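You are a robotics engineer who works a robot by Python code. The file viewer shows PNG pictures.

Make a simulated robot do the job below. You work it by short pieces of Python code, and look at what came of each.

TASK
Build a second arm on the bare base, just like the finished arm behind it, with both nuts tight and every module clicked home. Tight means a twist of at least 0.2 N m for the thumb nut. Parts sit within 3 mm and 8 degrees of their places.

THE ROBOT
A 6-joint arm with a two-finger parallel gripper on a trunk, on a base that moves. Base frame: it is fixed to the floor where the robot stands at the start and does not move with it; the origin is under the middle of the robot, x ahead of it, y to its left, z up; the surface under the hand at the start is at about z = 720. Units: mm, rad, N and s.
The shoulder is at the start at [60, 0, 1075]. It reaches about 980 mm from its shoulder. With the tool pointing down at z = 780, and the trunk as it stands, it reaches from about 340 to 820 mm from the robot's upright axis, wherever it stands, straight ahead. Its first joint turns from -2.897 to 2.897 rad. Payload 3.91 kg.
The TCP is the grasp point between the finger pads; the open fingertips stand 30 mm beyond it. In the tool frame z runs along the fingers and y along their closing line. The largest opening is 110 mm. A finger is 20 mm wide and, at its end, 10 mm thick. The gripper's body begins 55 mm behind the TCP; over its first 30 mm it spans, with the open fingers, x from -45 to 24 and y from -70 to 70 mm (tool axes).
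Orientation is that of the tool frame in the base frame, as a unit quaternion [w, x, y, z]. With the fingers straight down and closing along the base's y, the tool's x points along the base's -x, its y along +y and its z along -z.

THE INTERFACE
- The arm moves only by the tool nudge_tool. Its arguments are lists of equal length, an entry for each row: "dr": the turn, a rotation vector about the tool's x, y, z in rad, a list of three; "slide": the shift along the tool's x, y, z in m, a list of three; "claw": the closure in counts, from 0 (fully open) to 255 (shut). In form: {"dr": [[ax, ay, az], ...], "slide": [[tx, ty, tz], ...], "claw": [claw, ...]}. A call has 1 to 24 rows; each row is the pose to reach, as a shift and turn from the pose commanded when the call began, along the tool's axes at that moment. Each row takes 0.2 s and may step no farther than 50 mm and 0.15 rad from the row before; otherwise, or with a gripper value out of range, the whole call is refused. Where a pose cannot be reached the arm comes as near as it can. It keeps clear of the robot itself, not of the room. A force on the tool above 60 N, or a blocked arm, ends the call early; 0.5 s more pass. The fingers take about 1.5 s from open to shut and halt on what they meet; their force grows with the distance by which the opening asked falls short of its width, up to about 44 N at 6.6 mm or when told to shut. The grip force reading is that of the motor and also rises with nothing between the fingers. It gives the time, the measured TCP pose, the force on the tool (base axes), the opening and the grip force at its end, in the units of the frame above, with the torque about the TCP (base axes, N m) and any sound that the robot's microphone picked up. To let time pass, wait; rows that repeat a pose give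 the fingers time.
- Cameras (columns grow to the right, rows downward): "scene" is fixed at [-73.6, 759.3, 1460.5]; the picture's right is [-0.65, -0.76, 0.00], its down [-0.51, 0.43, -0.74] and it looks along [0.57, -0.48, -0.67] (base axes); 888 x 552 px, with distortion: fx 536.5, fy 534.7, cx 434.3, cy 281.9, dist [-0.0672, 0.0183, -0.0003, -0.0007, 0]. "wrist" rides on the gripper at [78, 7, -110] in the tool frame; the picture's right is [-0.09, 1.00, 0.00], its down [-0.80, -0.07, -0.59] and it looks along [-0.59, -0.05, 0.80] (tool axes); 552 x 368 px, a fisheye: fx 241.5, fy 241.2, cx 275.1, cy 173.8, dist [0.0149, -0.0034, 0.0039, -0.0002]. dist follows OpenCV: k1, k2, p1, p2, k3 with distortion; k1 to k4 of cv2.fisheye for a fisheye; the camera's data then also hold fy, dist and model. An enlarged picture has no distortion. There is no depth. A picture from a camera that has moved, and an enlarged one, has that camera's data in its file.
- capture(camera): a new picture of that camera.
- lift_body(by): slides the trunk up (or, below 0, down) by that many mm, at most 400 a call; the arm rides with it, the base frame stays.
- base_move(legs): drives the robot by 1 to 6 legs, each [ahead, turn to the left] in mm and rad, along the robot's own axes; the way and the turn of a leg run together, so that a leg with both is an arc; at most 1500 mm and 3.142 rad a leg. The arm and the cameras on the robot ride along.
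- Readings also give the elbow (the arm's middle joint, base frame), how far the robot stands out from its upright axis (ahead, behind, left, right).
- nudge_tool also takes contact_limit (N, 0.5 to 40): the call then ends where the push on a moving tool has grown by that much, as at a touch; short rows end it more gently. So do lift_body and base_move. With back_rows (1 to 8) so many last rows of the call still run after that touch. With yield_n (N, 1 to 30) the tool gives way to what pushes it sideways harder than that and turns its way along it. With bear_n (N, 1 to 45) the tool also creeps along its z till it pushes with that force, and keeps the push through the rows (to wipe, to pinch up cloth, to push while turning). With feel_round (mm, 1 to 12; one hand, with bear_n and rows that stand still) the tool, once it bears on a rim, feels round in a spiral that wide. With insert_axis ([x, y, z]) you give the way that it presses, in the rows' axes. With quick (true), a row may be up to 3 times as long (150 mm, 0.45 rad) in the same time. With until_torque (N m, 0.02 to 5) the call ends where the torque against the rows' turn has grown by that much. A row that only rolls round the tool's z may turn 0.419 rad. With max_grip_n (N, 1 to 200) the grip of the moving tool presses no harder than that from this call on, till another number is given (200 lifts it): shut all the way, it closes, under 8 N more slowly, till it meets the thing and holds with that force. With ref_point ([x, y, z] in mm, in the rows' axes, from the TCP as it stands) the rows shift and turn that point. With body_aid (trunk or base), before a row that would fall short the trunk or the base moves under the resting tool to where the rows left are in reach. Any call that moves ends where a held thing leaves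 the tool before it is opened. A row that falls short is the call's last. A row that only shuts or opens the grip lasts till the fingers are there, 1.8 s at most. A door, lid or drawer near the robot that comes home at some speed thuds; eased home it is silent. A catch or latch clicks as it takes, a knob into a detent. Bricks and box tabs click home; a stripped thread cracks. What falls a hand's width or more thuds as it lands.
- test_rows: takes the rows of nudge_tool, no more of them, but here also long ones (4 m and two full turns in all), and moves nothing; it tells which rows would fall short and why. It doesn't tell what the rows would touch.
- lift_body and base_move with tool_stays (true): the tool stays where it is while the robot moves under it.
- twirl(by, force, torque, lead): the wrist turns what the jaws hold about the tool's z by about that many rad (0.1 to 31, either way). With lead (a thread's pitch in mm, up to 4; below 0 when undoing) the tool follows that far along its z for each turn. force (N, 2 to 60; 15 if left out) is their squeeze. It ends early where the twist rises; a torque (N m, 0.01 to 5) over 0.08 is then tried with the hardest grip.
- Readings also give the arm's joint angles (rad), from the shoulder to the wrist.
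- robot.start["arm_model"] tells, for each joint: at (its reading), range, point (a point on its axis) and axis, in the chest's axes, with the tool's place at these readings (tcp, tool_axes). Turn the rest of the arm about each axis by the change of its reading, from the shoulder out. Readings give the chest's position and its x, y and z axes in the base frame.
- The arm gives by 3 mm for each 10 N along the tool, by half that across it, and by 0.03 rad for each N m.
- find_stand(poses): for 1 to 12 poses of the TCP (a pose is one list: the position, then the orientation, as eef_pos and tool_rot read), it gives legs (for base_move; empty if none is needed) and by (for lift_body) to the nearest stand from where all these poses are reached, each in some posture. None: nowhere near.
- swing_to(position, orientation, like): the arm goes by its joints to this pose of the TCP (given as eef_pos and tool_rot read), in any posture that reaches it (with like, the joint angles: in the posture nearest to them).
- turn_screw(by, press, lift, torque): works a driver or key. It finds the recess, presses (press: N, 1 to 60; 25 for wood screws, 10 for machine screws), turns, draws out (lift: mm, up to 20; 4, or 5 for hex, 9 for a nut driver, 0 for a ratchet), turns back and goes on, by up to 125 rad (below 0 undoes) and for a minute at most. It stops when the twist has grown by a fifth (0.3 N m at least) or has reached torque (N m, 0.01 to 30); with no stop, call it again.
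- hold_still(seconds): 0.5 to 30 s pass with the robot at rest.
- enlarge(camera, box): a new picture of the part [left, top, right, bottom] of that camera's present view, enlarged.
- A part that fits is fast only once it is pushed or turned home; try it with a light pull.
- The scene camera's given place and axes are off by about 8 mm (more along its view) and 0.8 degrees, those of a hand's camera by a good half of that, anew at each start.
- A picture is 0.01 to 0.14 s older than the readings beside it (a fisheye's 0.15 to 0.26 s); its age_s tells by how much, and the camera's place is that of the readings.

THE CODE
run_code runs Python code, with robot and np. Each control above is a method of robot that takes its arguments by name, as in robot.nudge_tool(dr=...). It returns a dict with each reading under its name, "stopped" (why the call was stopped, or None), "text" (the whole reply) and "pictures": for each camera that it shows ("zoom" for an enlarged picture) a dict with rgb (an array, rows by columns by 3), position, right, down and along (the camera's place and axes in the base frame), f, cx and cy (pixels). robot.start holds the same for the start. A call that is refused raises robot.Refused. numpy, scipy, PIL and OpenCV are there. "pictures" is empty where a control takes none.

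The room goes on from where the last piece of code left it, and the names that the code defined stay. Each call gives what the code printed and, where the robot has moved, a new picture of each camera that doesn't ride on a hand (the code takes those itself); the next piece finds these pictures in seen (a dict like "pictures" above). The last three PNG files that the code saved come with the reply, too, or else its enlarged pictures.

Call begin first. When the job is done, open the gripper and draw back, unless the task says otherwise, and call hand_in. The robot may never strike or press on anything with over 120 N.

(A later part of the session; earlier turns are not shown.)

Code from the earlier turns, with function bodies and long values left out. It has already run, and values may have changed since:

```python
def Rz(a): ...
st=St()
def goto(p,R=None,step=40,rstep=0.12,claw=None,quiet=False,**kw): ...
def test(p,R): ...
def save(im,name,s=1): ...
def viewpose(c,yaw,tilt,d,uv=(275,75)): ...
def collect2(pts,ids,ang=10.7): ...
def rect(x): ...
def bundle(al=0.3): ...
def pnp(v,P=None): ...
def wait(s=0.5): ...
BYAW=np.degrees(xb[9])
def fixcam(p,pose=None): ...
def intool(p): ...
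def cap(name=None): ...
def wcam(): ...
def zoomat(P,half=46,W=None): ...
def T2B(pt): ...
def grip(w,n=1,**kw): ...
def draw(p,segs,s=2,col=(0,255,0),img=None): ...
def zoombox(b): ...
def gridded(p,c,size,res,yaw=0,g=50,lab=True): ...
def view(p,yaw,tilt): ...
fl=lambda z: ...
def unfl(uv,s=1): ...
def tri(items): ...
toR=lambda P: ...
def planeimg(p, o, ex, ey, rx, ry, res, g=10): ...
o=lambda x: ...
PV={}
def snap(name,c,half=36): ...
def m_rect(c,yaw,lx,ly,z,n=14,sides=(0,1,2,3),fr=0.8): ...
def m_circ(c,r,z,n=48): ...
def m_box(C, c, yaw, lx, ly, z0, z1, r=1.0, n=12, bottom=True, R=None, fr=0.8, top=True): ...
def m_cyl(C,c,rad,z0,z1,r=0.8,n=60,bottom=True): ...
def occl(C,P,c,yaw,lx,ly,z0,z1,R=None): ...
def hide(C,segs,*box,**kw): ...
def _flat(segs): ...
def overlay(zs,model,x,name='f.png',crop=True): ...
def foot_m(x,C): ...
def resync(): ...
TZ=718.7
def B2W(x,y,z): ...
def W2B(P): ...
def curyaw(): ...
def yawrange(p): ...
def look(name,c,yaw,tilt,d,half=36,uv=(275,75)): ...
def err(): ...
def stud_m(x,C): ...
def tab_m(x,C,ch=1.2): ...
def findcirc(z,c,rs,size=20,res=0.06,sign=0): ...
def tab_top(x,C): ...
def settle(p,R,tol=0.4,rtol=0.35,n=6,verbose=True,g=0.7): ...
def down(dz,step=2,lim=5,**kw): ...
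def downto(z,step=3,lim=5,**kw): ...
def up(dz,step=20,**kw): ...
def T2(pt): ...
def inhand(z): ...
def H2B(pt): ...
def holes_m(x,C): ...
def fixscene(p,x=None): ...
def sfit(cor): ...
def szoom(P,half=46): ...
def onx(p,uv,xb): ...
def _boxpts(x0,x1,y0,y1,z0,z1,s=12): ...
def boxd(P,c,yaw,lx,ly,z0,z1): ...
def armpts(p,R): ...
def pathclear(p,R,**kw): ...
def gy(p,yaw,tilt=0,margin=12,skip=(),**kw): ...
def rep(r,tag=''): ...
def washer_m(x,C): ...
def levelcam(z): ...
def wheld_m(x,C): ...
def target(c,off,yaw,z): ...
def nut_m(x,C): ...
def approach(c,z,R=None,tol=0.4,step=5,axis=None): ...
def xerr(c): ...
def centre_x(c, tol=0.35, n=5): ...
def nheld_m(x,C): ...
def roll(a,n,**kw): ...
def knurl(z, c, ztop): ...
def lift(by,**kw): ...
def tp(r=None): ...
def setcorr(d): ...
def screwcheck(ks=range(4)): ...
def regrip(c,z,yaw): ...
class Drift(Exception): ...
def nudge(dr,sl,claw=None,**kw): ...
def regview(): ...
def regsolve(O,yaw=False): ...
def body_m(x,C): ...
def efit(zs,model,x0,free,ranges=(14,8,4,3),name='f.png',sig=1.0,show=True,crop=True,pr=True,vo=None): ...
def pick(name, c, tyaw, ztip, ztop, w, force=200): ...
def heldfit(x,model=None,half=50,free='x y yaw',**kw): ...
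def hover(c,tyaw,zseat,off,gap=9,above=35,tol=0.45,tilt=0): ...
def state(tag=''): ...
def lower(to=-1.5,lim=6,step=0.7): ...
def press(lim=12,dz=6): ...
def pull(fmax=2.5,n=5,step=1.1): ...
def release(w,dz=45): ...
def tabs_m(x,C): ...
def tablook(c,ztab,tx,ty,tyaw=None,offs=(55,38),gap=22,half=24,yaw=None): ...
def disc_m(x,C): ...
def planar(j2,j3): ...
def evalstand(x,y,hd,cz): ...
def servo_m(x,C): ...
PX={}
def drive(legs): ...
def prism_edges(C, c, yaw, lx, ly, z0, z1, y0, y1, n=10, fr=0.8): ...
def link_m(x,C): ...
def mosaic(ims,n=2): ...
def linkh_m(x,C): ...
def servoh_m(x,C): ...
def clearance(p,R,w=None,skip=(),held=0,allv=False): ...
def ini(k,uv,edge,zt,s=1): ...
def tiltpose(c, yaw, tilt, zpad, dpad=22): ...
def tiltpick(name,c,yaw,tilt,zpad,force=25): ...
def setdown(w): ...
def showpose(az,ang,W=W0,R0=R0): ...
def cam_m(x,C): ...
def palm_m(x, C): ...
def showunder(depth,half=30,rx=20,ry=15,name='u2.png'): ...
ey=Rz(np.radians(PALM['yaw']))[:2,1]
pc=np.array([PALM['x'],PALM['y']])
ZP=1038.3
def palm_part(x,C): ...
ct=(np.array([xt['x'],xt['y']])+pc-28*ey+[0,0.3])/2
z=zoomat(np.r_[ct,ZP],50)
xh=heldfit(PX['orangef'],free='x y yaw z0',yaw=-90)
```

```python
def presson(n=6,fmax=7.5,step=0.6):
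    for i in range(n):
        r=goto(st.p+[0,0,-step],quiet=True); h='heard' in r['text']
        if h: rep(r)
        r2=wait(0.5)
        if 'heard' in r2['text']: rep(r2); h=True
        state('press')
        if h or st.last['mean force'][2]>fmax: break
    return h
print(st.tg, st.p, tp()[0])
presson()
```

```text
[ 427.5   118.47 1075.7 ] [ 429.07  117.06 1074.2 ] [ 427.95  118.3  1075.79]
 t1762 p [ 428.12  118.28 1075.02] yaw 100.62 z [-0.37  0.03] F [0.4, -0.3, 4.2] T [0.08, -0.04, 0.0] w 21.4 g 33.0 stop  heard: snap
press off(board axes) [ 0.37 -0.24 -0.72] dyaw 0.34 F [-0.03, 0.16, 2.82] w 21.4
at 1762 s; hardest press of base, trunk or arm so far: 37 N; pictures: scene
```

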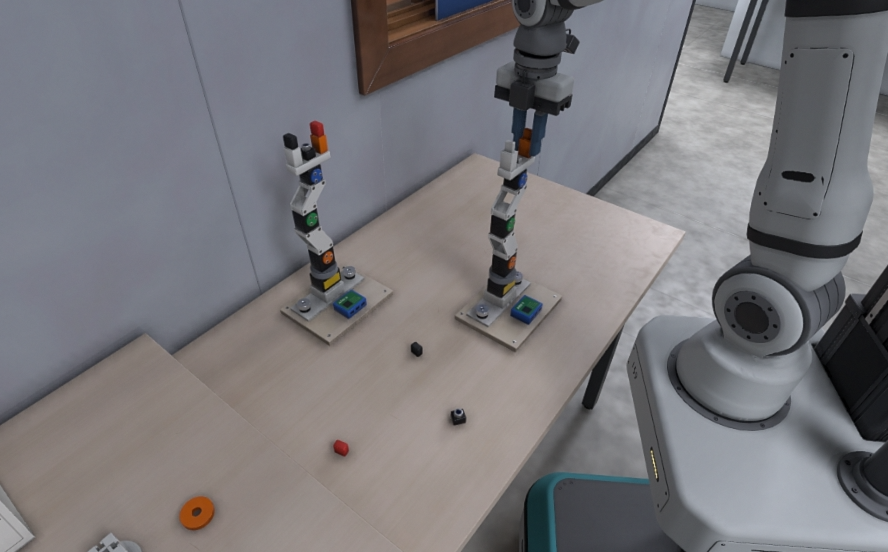

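```python
def lightpull(f=1.6,n=14,step=0.45):
    z0=tp()[0][2]
    for i in range(n):
        r=goto(st.p+[0,0,step],quiet=True); h='heard' in r['text']
        if h: rep(r)
        r2=wait(0.5)
        if 'heard' in r2['text']: rep(r2); h=True
        state('pull')
        if h: return False
        if st.last['mean force'][2]<-f: return True
        if tp()[0][2]-z0>2.6: return False
    return False
ok=lightpull(); print(ok)
```

```text
pull off(board axes) [ 0.41 -0.24  0.09] dyaw 0.34 F [-0.36, -0.04, 0.73] w 21.4
pull off(board axes) [ 0.41 -0.24  0.09] dyaw 0.34 F [0.01, -0.03, 0.36] w 21.4
pull off(board axes) [ 0.41 -0.24  0.09] dyaw 0.34 F [-0.15, 0.21, 0.99] w 21.4
pull off(board axes) [ 0.41 -0.24  0.09] dyaw 0.34 F [0.06, -0.36, 0.75] w 21.4
pull off(board axes) [ 0.09 -0.94  0.54] dyaw 0.22 F [0.03, 0.58, -2.07] w 21.4
True
at 1767 s; hardest press of base, trunk or arm so far: 37 N; pictures: scene
```

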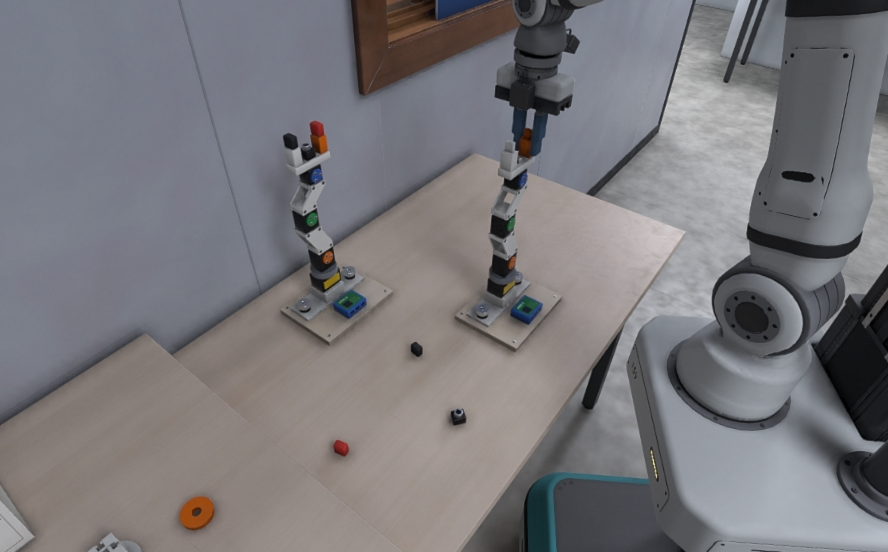

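```python
def relax(n=6):
    for i in range(n):
        if st.last['mean force'][2]>-0.7: break
        r=goto(st.p+[0,0,-0.5],quiet=True); wait(0.5)
    state('relax')
relax()
release(42,dz=62)
gy((420,300,1150),40,0,quiet=True)
RT=np.array([656.79,402.0,0])+Rz(np.radians(BYAW))@[0,-7.5,0]; RT[2]=1055
wait(0.5)
za=szoom(RT,half=34); zb=szoom(np.r_[pc,1055],half=34); zc=szoom((275,400.6,730),half=20)
save(mosaic([za['rgb'],zb['rgb'],zc['rgb']],2),'a.png')
for yaw,tilt,d in ((10,-25,260),(10,-40,240),(10,0,200)):
    p,R=viewpose(RT,yaw,tilt,d,(275,120)); print(yaw,tilt,p.round(),clearance(p,R,allv=True),test(p,R)[:60])
```

```text
relax off(board axes) [ 0.2  -0.98  0.09] dyaw 0.22 F [-0.45, 0.42, 0.44] w 21.4
released t1769 p [ 427.95  117.44 1074.91] yaw 100.63 z [-0.43  0.04] F [-0.2, -0.2, -0.1] T [-0.03, -0.01, -0.02] w 41.5 g 0.0 stop  mean force: [-0.37, 0.15, -0.04]
10 -25 [ 581.  383. 1160.] {'ref': 51, 'frame': 165, 'wall': 188, 'tower': 202} every row is in reach
10 -40 [ 575.  381. 1127.] {'ref': 34, 'frame': 167, 'tower': 167, 'wall': 190} every row is in reach
10 0 [ 656.  394. 1128.] {'ref': 3, 'frame': 62, 'wall': 85, 'tower': 134} every row is in reach
at 1776 s; hardest press of base, trunk or arm so far: 37 N; pictures: scene, a.png
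```

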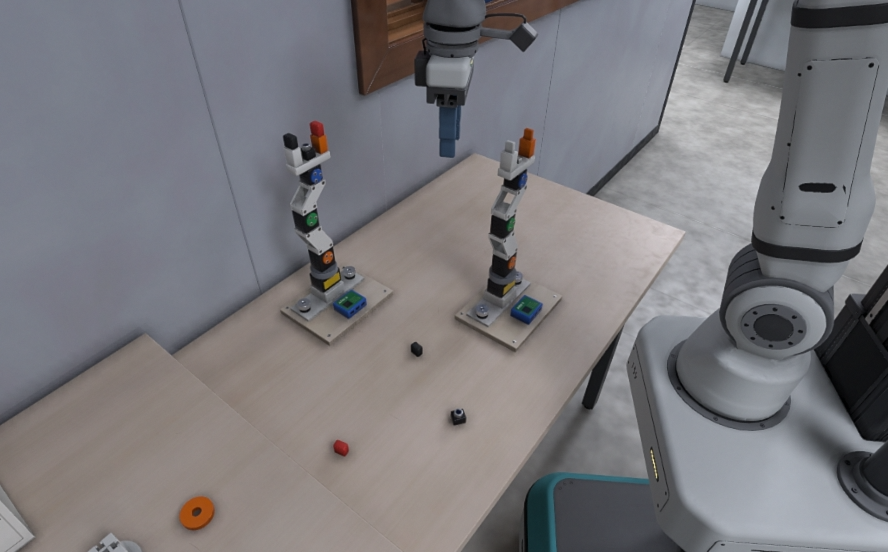

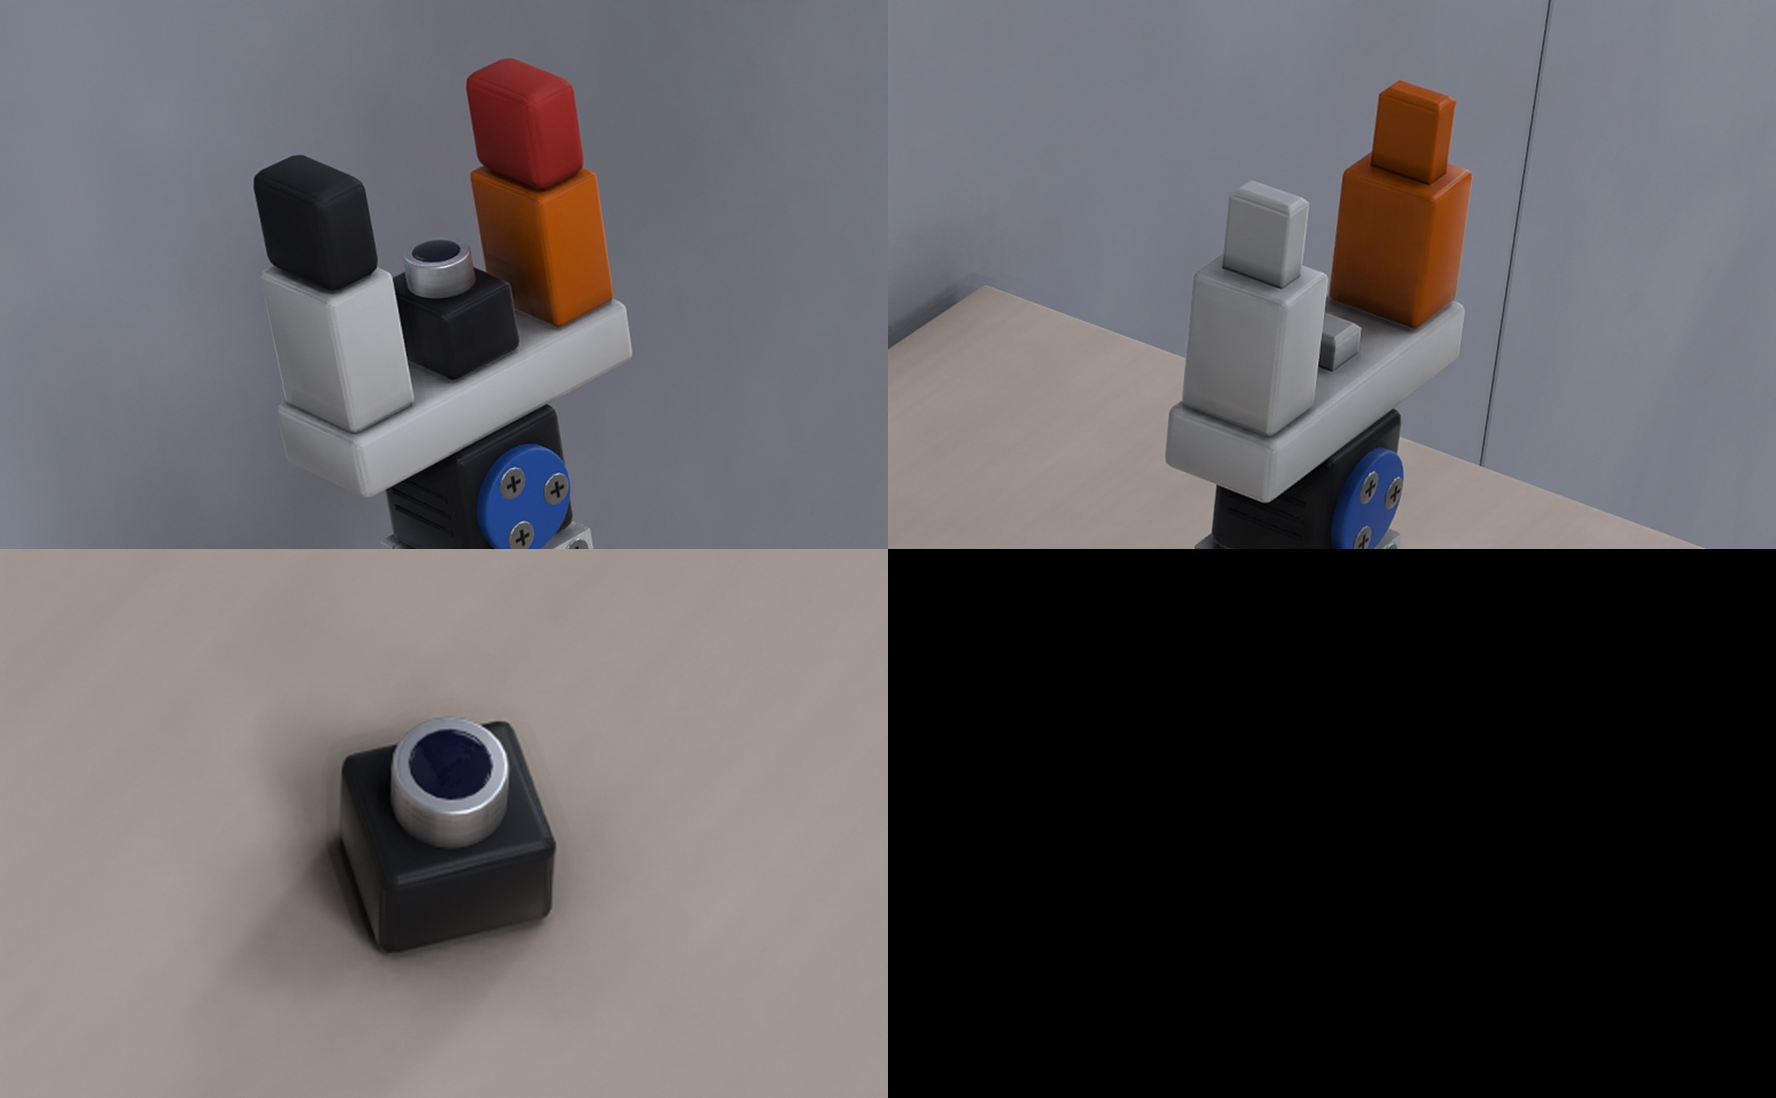

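```python
x=efit(PV['cam']+[zc],cam_m,dict(x=274.9,y=400.8,yaw=64.4,lx=21.8,ly=19.9,z0=TZ,h=16,r=1.5,rl=5,hl=24,bot=0),'x y yaw lx ly h rl hl',ranges=(12,8,5,3),name='g.png')
gy((340,380,930),0,0,quiet=True)
gy((x['x'],x['y'],830),x['yaw']-90,0,quiet=True); wait(0.6); print(st.last['joint angles'])
z=zoomat((x['x'],x['y'],730),36)
x2=efit([z],cam_m,x,'x y',ranges=(12,8,5,3),name='f.png')
```

```text
{'x': 274.9, 'y': 400.98, 'yaw': 64.51, 'lx': 21.31, 'ly': 19.67, 'z0': 718.7, 'h': 16.43, 'r': 1.5, 'rl': 4.93, 'hl': 23.37, 'bot': 0.0} med px 0.25 n 374 off [ 0.22  0.44 -0.38 -0.23  0.05 -0.27  0.67  0.37]
[0.021, 0.499, 0.0, 2.337, -0.023, 0.302, 1.19]
{'x': 275.84, 'y': 400.92, 'yaw': 64.51, 'lx': 21.31, 'ly': 19.67, 'z0': 718.7, 'h': 16.43, 'r': 1.5, 'rl': 4.93, 'hl': 23.37, 'bot': 0.0} med px 0.24 n 96 off []
at 1780 s; hardest press of base, trunk or arm so far: 37 N; pictures: scene, g.png, f.png
```

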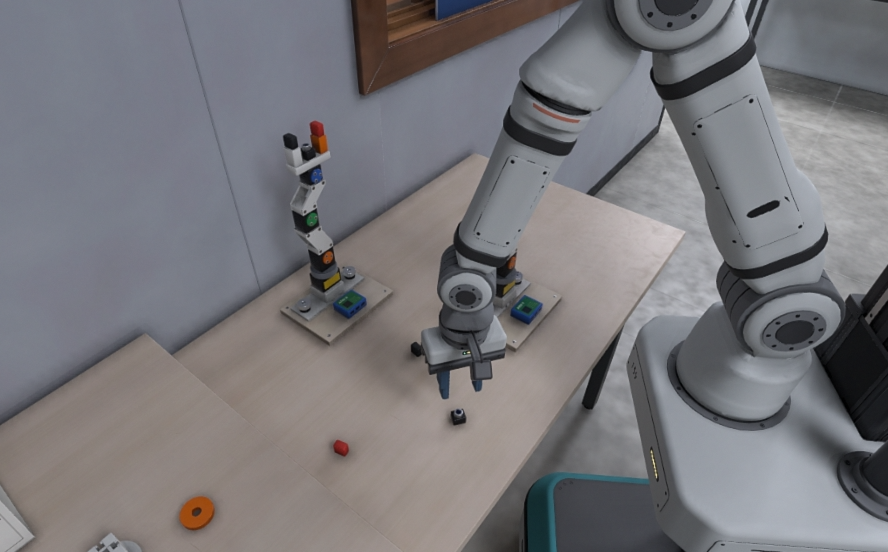

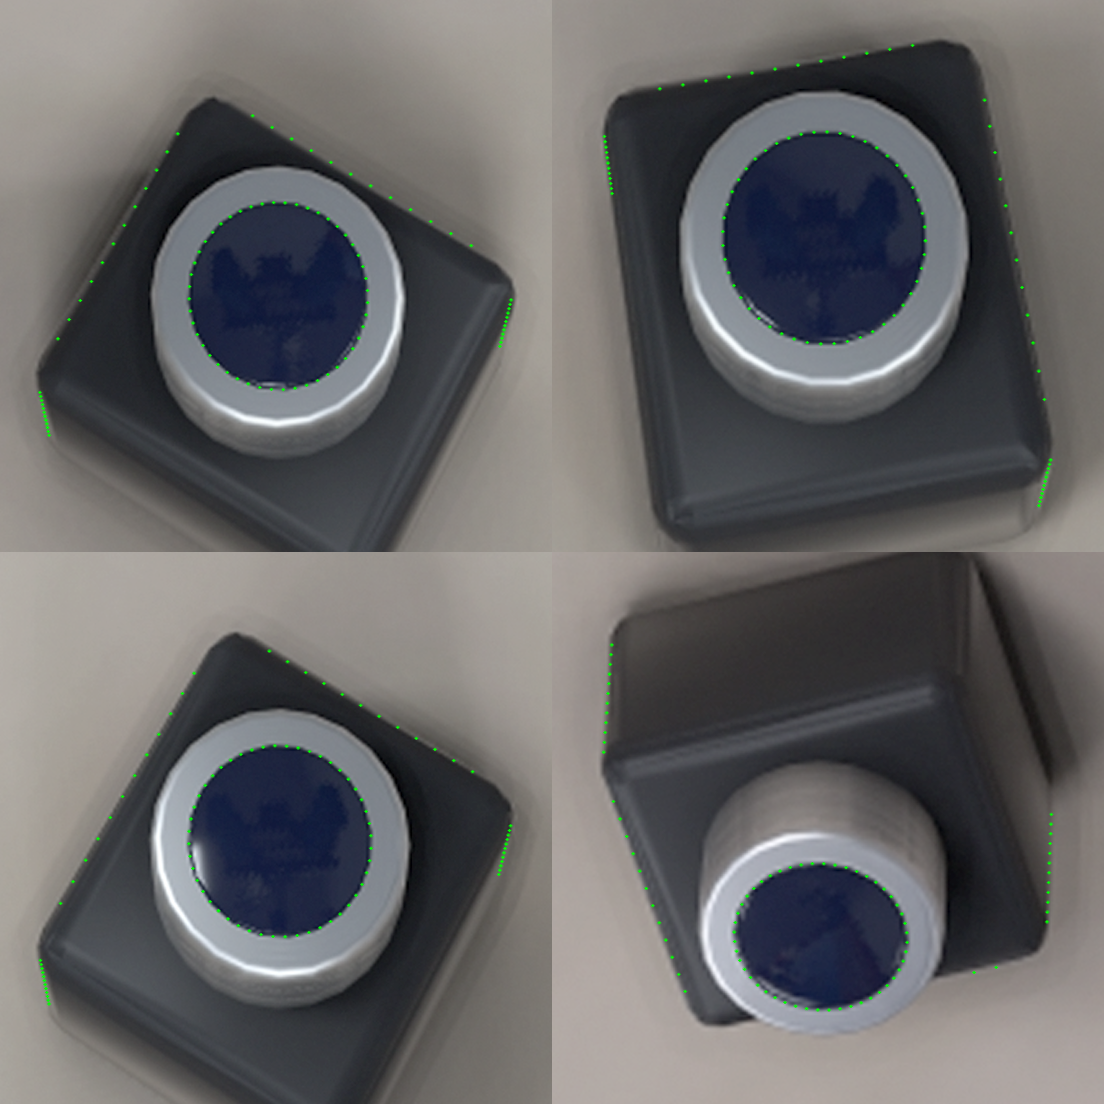

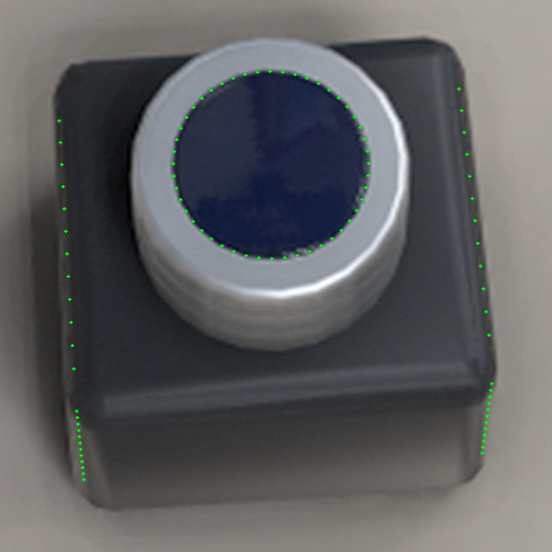

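```python
x=dict(x,x=275.3,y=400.95,lx=22,ly=20); PX['cam']=x
pick('cam',(x['x'],x['y']),x['yaw']-90,TZ+3.5,TZ+24,42,force=35); print(st.last['joint angles'])
xh=heldfit(x,cam_m,free='x y yaw',yaw=90,half=45)
zz=showunder(st.held,half=24,rx=18,ry=16)
```

```text
clear at grip (np.float64(124.45339561554677), 'blacktip')
centred 0 [0.33 0.49]
grip t1788 p [274.83 400.74 751.65] yaw -25.11 z [ 0.34 -0.24] F [-0.2, 0.0, 0.5] T [0.0, 0.01, 0.0] w 21.5 g 34.0 stop  mean force: [0.06, 0.05, -0.05]
 t1788 p [274.92 400.73 751.62] yaw -25.11 z [ 0.34 -0.24] F [-0.1, -0.1, 0.3] T [-0.02, 0.0, 0.04] w 21.5 g 34.0 stop  mean force: [0.22, 0.18, -0.38]
lifted t1792 p [274.52 401.36 805.66] yaw -24.96 z [ 0.42 -0.17] F [1.2, 0.1, -1.0] T [-0.01, 0.01, -0.02] w 21.5 g 34.2 stop  mean force: [0.21, -0.15, 0.0]
[0.019, 0.565, 0.0, 2.332, -0.03, 0.241, 1.197]
{'x': 1.06, 'y': -0.01, 'yaw': 93.38, 'lx': 22.0, 'ly': 20.0, 'z0': -32.92, 'h': 16.43, 'r': 1.5, 'rl': 4.93, 'hl': 23.37, 'bot': 0.0, 'w': 22.5} med px 0.23 n 49 off []
at 1813 s; hardest press of base, trunk or arm so far: 37 N; pictures: scene, f.png, u2.png
```

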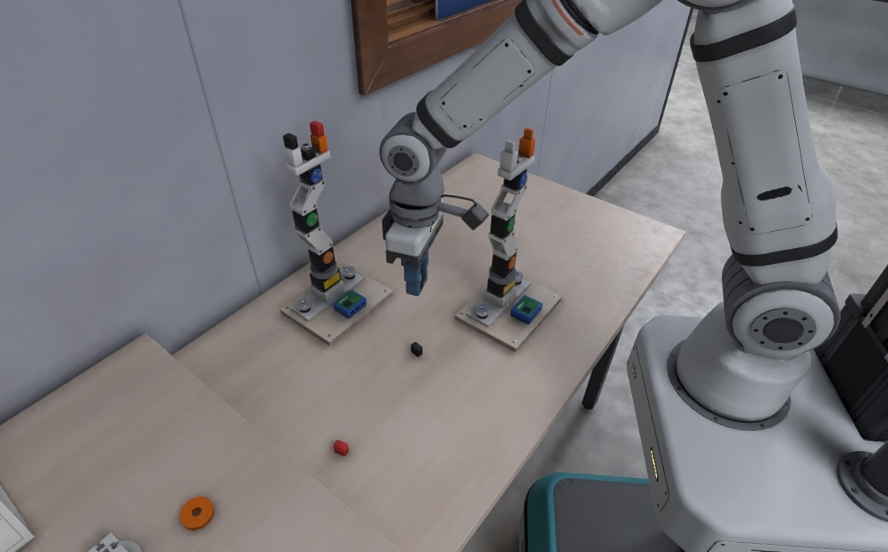

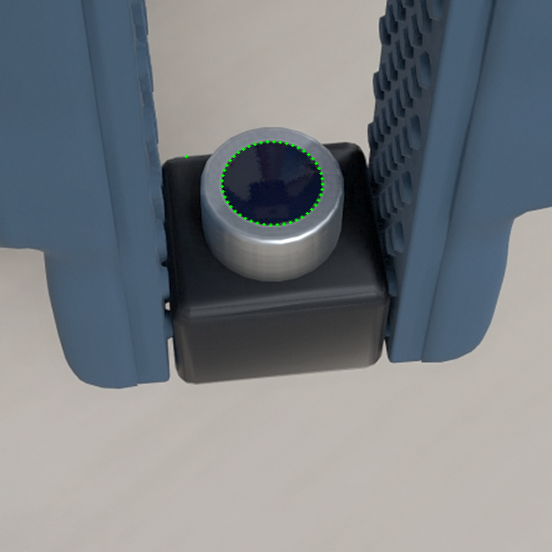

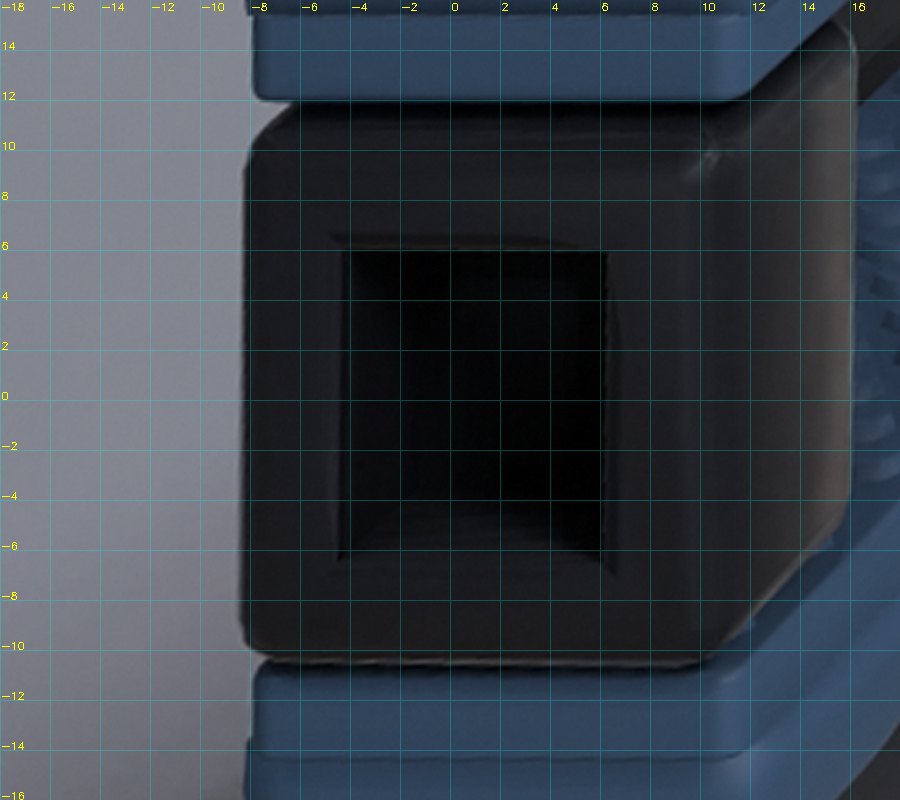

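```python
xh=heldfit(dict(PX['cam'],bot=1,h=16,hl=23.4),cam_m,free='x y z0',yaw=90,half=45)
st.held=32.9
gy((400,340,1150),100.4,0,quiet=True)
pcm=pc+[0.0,0.25]
hover(pcm,100.4,ZP,(xh['x'],0),gap=11,above=52)
wait(0.5)
OF=dict(PX['orangef'],x=(pcm-28*ey)[0],y=(pcm-28*ey)[1],yaw=10.4,z0=1038.4)
z=zoomat(np.r_[pcm-20*ey,ZP+28],62)
xq=efit([z],body_m,OF,'x y',ranges=(10,6,3),name='t.png',crop=False); print('seen off',xq['x']-OF['x'],xq['y']-OF['y'])
```

```text
{'x': 1.56, 'y': -0.1, 'yaw': 90.0, 'lx': 22.0, 'ly': 20.0, 'z0': -33.78, 'h': 16.0, 'r': 1.5, 'rl': 4.93, 'hl': 23.4, 'bot': 1.0, 'w': 22.5} med px 0.44 n 61 off []
settled 1 [-0.28 -0.32 -1.56] [ 0.01  0.37 -0.28]
{'x': 427.56, 'y': 118.68, 'yaw': 10.4, 'lx': 22.1, 'ly': 17.0, 'z0': 1038.4, 'h': 30.0, 'r': 1.5, 'tx': 14.1, 'ty': 7.0, 'th': 17.0} med px 0.24 n 109 off []
seen off -0.0732077675448295 0.6128528845524528
at 1824 s; hardest press of base, trunk or arm so far: 37 N; pictures: scene, f.png, t.png
```

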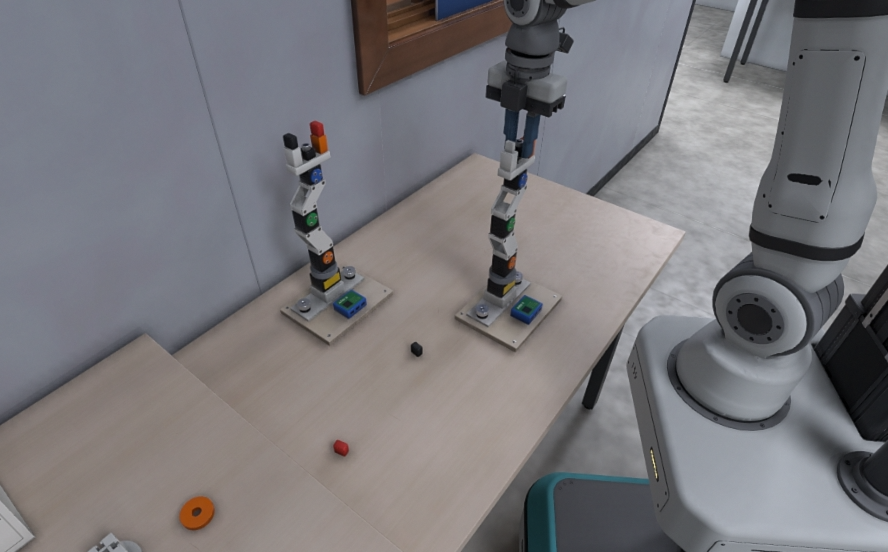

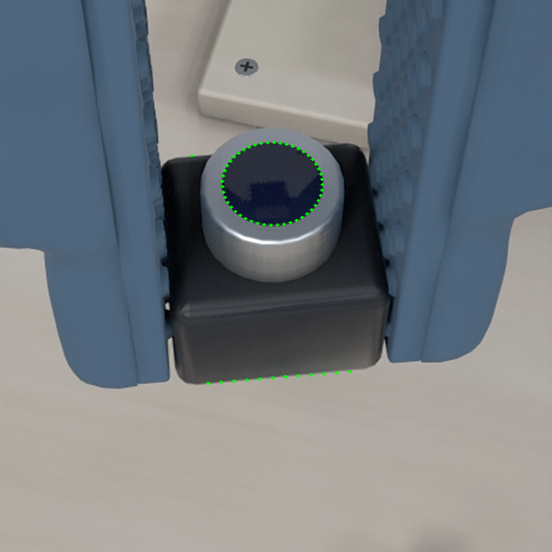

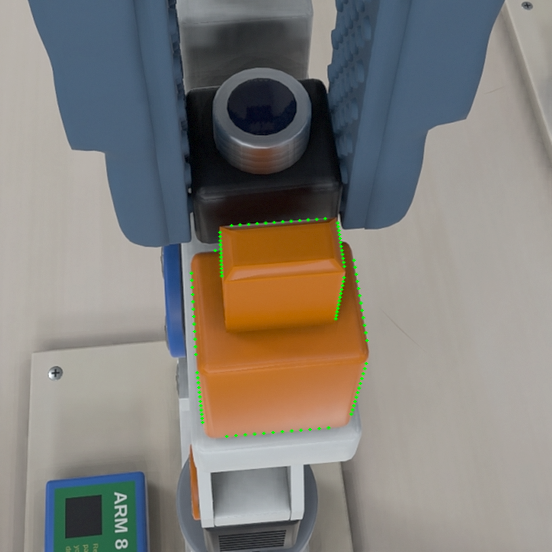

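```python
st.tg=st.tg+np.r_[1.15*ey,0]
settle(st.tg+[0,0,11],st.tR,tol=0.4,rtol=0.5)
e=lower(to=-1.5,lim=6)
```

```text
settled 4 [ 0.38 -0.1  -0.34] [-0.25  0.03  0.14]
goto t1832 p [ 423.05  145.35 1070.49] yaw 100.25 z [0.09 0.15] F [-0.2, 0.3, 0.5] T [0.09, 0.08, 0.02] w 21.5 g 33.4 stop  heard: snap
lower off(board axes) [ 0.32  0.11 -0.67] dyaw -0.27 F [-0.93, 0.19, 0.79] w 21.5
at 1833 s; hardest press of base, trunk or arm so far: 37 N; pictures: scene
```

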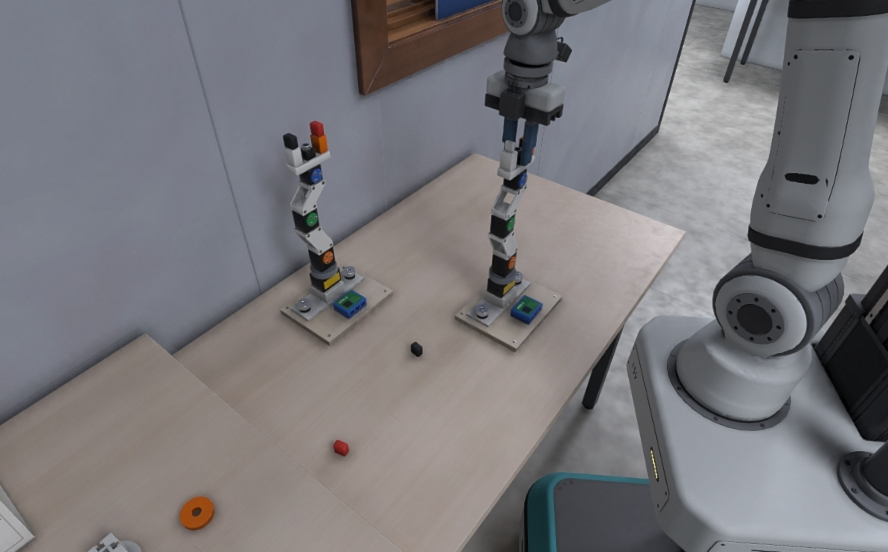

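```python
ok=lightpull(); print(ok); assert ok
relax()
release(40,dz=66)
gy((420,320,1150),60,0,quiet=True)
gy((450,380,900),40,0,quiet=True)
PV['blacktip']=[]
cb=(430,358,TZ+12)
look('blacktip',cb,10,0,205,half=30,uv=(275,110)); look('blacktip',cb,92.7,0,205,half=30,uv=(275,120))
x=dict(PX['blacktip'],x=430,y=358,yaw=2.7)
x=efit(PV['blacktip'],body_m,x,'x y yaw',ranges=(30,20,12,6,3),name='g.png',show=False)
x=efit(PV['blacktip'],body_m,x,'x y yaw lx ly h',ranges=(6,4,3),name='g.png')
```

```text
pull off(board axes) [ 0.32  0.11 -0.67] dyaw -0.27 F [-0.87, 0.31, 0.0] w 21.5
pull off(board axes) [-0.23  0.31 -0.57] dyaw -0.27 F [-0.72, 0.7, -2.06] w 21.5
True
relax off(board axes) [ 0.66  0.04 -0.43] dyaw -0.15 F [-0.52, 0.66, 0.41] w 21.5
released t1837 p [ 423.4   145.27 1070.69] yaw 100.13 z [0.03 0.25] F [0.8, 0.3, -0.2] T [-0.01, -0.03, 0.03] w 40.8 g 0.0 stop  mean force: [-0.13, -0.03, -0.16]
{'x': 430.93, 'y': 359.79, 'yaw': 2.57, 'lx': 20.61, 'ly': 13.58, 'z0': 718.7, 'h': 20.72, 'r': 2.4} med px 0.46 n 144 off [-0.32 -0.01  0.32  0.01]
{'x': 431.08, 'y': 359.97, 'yaw': 2.76, 'lx': 20.99, 'ly': 13.99, 'z0': 718.7, 'h': 20.31, 'r': 2.4} med px 0.23 n 144 off [-0.34 -0.05  0.34  0.05]
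at 1851 s; hardest press of base, trunk or arm so far: 37 N; pictures: scene, g.png
```

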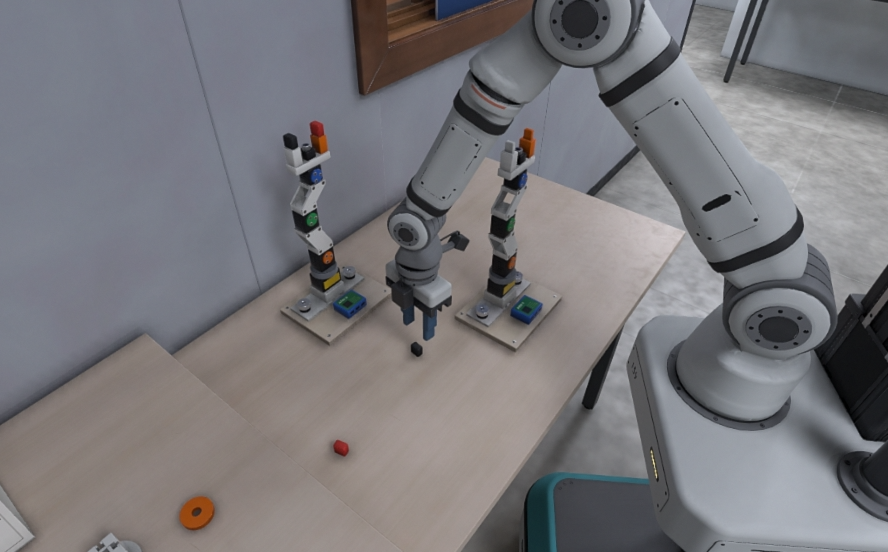

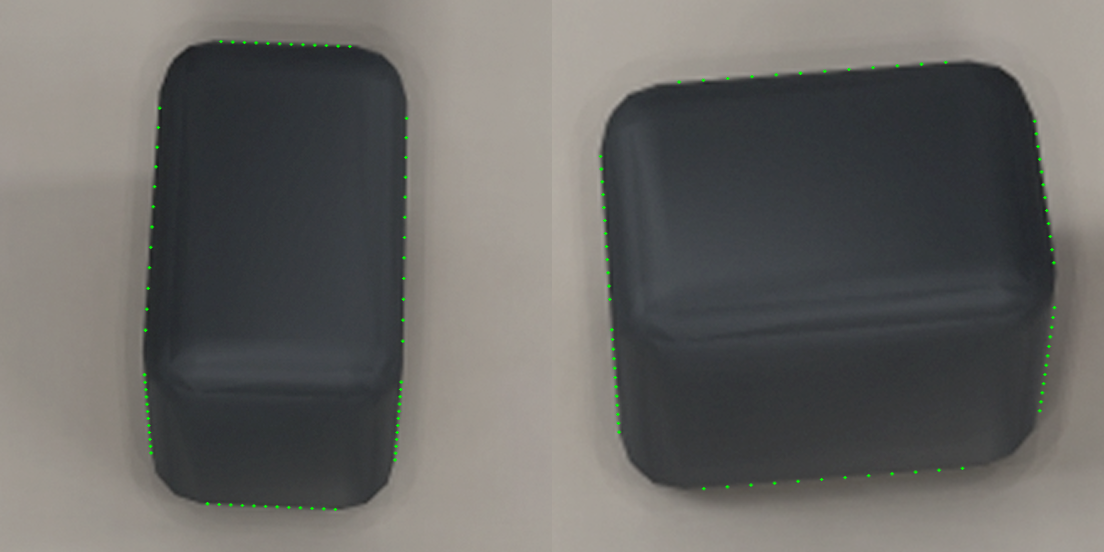

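```python
PX['blacktip']=x
pick('blacktip',(x['x'],x['y']),x['yaw']+90,TZ+4.5,TZ+21,42,force=35)
xh=heldfit(x,free='x y yaw z0',yaw=-90,half=45)
st.held=(st.held-xh['z0'])/2-0.2; print(st.held)
gy((420,350,1000),100.4,0,quiet=True)
gy((410,320,1150),100.4,0,quiet=True)
WF=dict(PX['whitef'],x=(pcm+28*ey)[0],y=(pcm+28*ey)[1],yaw=10.4,z0=1038.4,lx=22.1,ly=17,h=30,tx=14.1,ty=7,th=17)
zs=[]
for o_,dz in ((45,14),(30,14)):
    gy(np.r_[pcm+(28+o_)*ey,1087+dz+st.held],100.4,0,quiet=True,margin=8,step=25); wait(0.6); zs.append(zoomat(np.r_[pcm+28*ey,1072],40))
xq=efit(zs,body_m,dict(WF,bot=0),'x y yaw',ranges=(16,10,6,3),name='t.png'); print('seen off',xq['x']-WF['x'],xq['y']-WF['y'])
```

```text
clear at grip (np.float64(60.254360765698046), 'tower')
centred 3 [-0.36 -0.79]
grip t1861 p [430.58 360.44 754.54] yaw 93.04 z [0.32 0.05] F [-1.1, 0.3, -0.1] T [0.01, 0.01, 0.01] w 20.7 g 33.7 stop  mean force: [-0.22, -0.09, 0.21]
 t1862 p [430.57 360.43 754.52] yaw 93.04 z [0.32 0.04] F [0.3, 0.2, 0.9] T [-0.04, 0.02, -0.01] w 20.5 g 34.0 stop  mean force: [0.27, -0.35, 0.27]
lifted t1865 p [430.16 360.33 807.24] yaw 93.04 z [0.31 0.07] F [0.2, 0.5, -0.1] T [0.0, 0.03, -0.01] w 20.5 g 33.9 stop  mean force: [0.09, -0.23, -0.14]
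{'x': 0.44, 'y': 0.0, 'yaw': -89.37, 'lx': 20.99, 'ly': 13.99, 'z0': -35.47, 'h': 20.31, 'r': 2.4, 'w': 21.5} med px 0.01 n 24 off []
35.444340574774884
{'x': 417.32, 'y': 173.37, 'yaw': 10.57, 'lx': 22.1, 'ly': 17.0, 'z0': 1038.4, 'h': 30.0, 'r': 1.5, 'tx': 14.1, 'ty': 7.0, 'th': 17.0, 'bot': 0.0} med px 0.20 n 193 off [-0.26  0.05  0.26 -0.05]
seen off -0.2188867939088368 0.2259940192972465
at 1872 s; hardest press of base, trunk or arm so far: 37 N; pictures: scene, f.png, t.png
```

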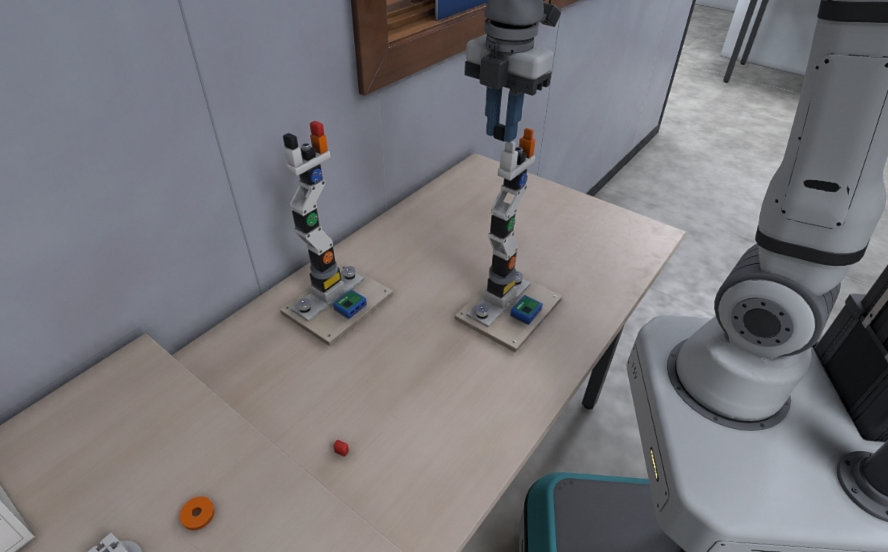

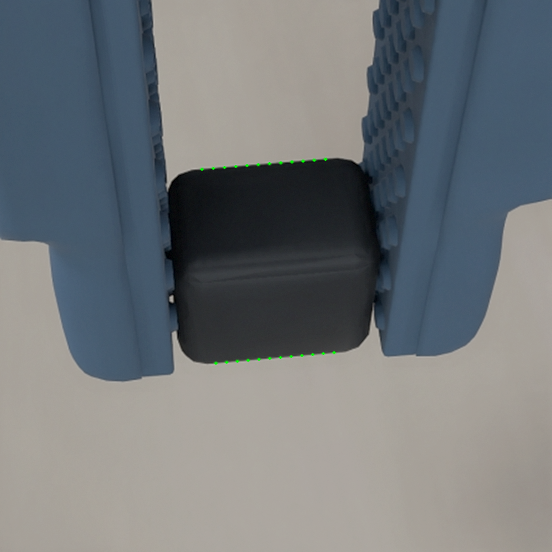

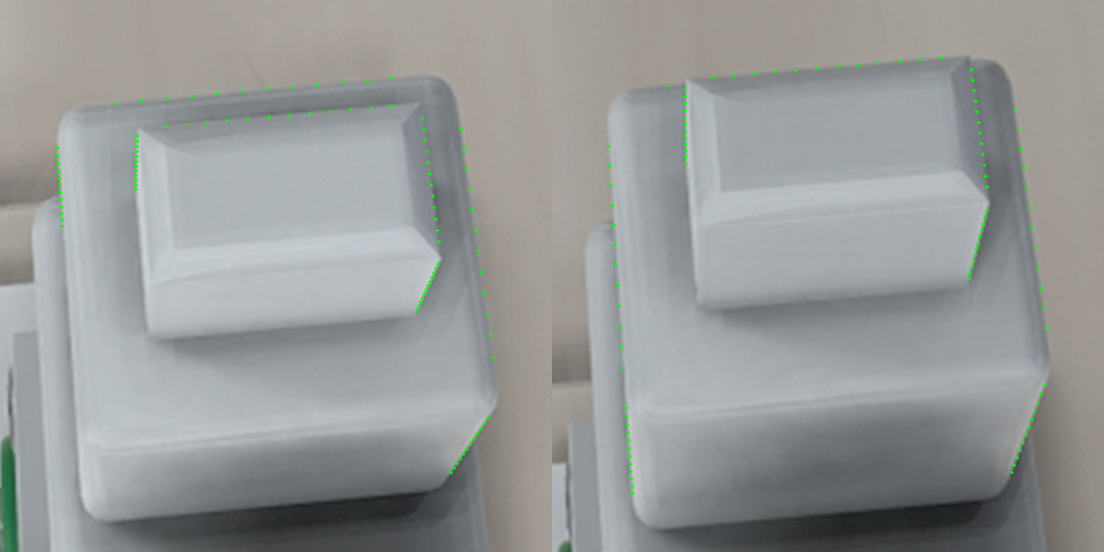

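```python
WF=dict(xq); ZF=1068.3
hover((xq['x']+0.05,xq['y']),100.1,ZF,(xh['x'],0),gap=21,above=12,tol=0.4)
wait(0.5); z=zoomat(np.r_[xq['x'],xq['y'],1080],45); save(z['rgb'][::-1,::-1].copy(),'a.png')
r=downto(st.tg[2]+10,step=0.7,lim=4); wait(0.5); state('half')
```

```text
settled 2 [-0.22  0.12  1.2 ] [ 0.12 -0.2   0.12]
goto t1882 p [ 418.07  173.26 1114.56] yaw 99.98 z [-0.08 -0.11] F [-0.2, -0.3, 0.7] T [-0.04, -0.03, 0.01] w 20.5 g 33.2 stop  
half off(board axes) [ 0.68  0.2  10.82] dyaw -0.12 F [-0.21, 0.03, -0.25] w 20.5
at 1883 s; hardest press of base, trunk or arm so far: 37 N; pictures: scene, a.png
```

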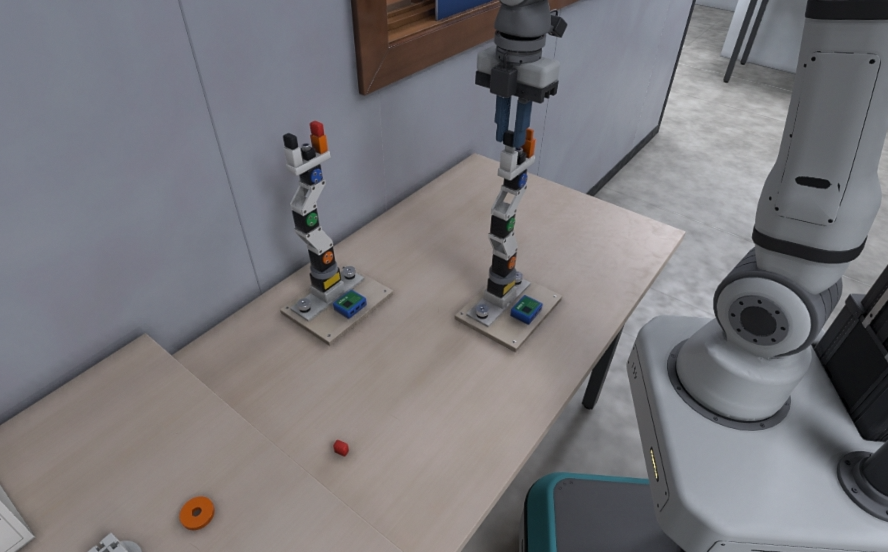

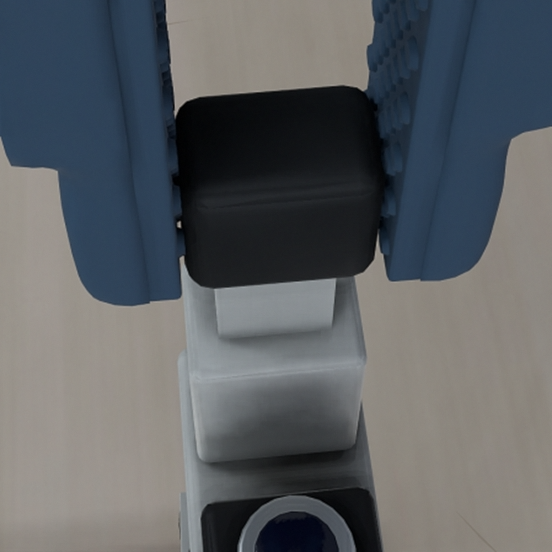

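```python
e=lower(to=-1.5,lim=6)
```

```text
goto t1886 p [ 417.98  174.11 1102.57] yaw 100.10 z [-0.2  -0.11] F [-0.3, 0.2, 1.3] T [0.01, 0.04, -0.01] w 20.5 g 33.3 stop  
lower off(board axes) [ 0.63  1.07 -0.33] dyaw 0.00 F [-0.46, 0.07, 0.66] w 20.5
at 1887 s; hardest press of base, trunk or arm so far: 37 N; pictures: scene
```

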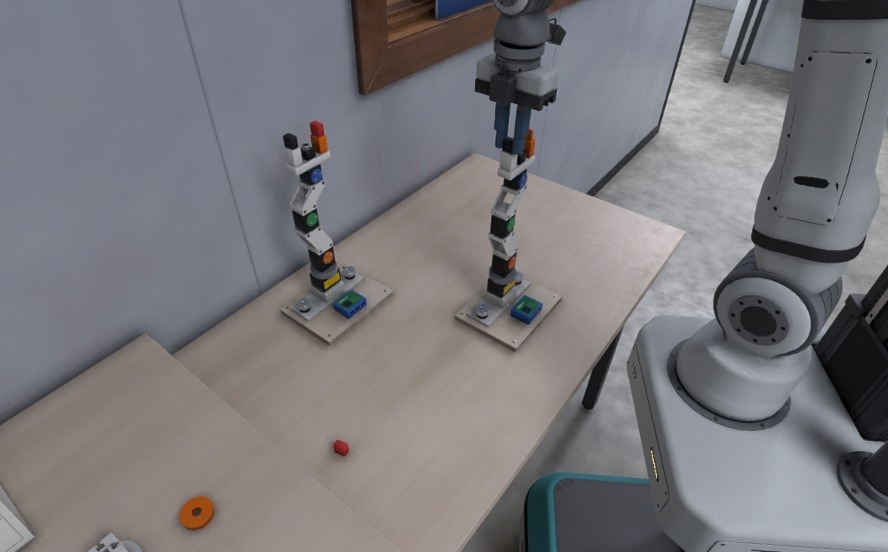

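```python
print('heard' in st.last['text'])
h=presson(); print(h)
```

```text
False
 t1887 p [ 417.87  174.11 1102.71] yaw 100.10 z [-0.19 -0.11] F [0.1, 0.2, 4.6] T [-0.07, 0.0, -0.01] w 20.5 g 33.5 stop  heard: snap
press off(board axes) [ 0.35  0.56 -0.27] dyaw -0.04 F [-0.29, -0.08, 3.46] w 20.5
True
at 1888 s; hardest press of base, trunk or arm so far: 37 N; pictures: scene
```

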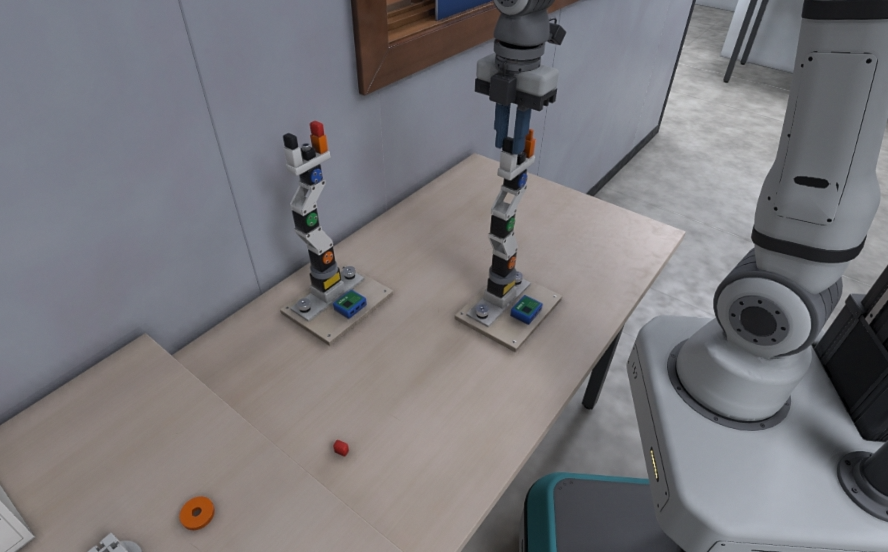

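```python
ok=lightpull(f=1.4); print(ok); assert ok
relax()
release(40,dz=36); st.tower=1090
gy((410,330,1150),70,0,quiet=True)
gy((370,560,930),50,0,quiet=True)
PV['red']=[]
cb=(349,577,TZ+12)
for yaw in (10,55,100):
    try: look('red',cb,yaw,0,215,half=32,uv=(275,110))
    except AssertionError as e: print(yaw,e)
save(mosaic([z['rgb'][::-1,::-1] for z in PV['red']],3),'a.png')
```

```text
pull off(board axes) [ 0.45  0.54 -0.27] dyaw -0.04 F [0.06, -0.28, 3.5] w 20.5
pull off(board axes) [ 1.1  -0.4  -0.51] dyaw -0.04 F [-0.35, -0.02, 1.13] w 20.5
pull off(board axes) [ 0.55  0.52 -0.33] dyaw -0.15 F [-0.32, -0.3, 0.61] w 20.5
pull off(board axes) [ 0.55  0.52 -0.33] dyaw -0.15 F [0.29, -0.04, 0.49] w 20.5
pull off(board axes) [ 0.26  0.55 -0.4 ] dyaw -0.04 F [-0.12, -0.37, -2.16] w 20.5
True
relax off(board axes) [0.88 0.47 0.02] dyaw -0.04 F [-0.01, -0.33, 0.64] w 20.5
released t1894 p [ 417.9   172.73 1102.85] yaw 100.00 z [0.19 0.11] F [-0.5, -0.2, -0.4] T [0.02, -0.03, 0.01] w 40.5 g 0.0 stop  mean force: [0.18, 0.26, -0.04]
at 1910 s; hardest press of base, trunk or arm so far: 37 N; pictures: scene, a.png
```

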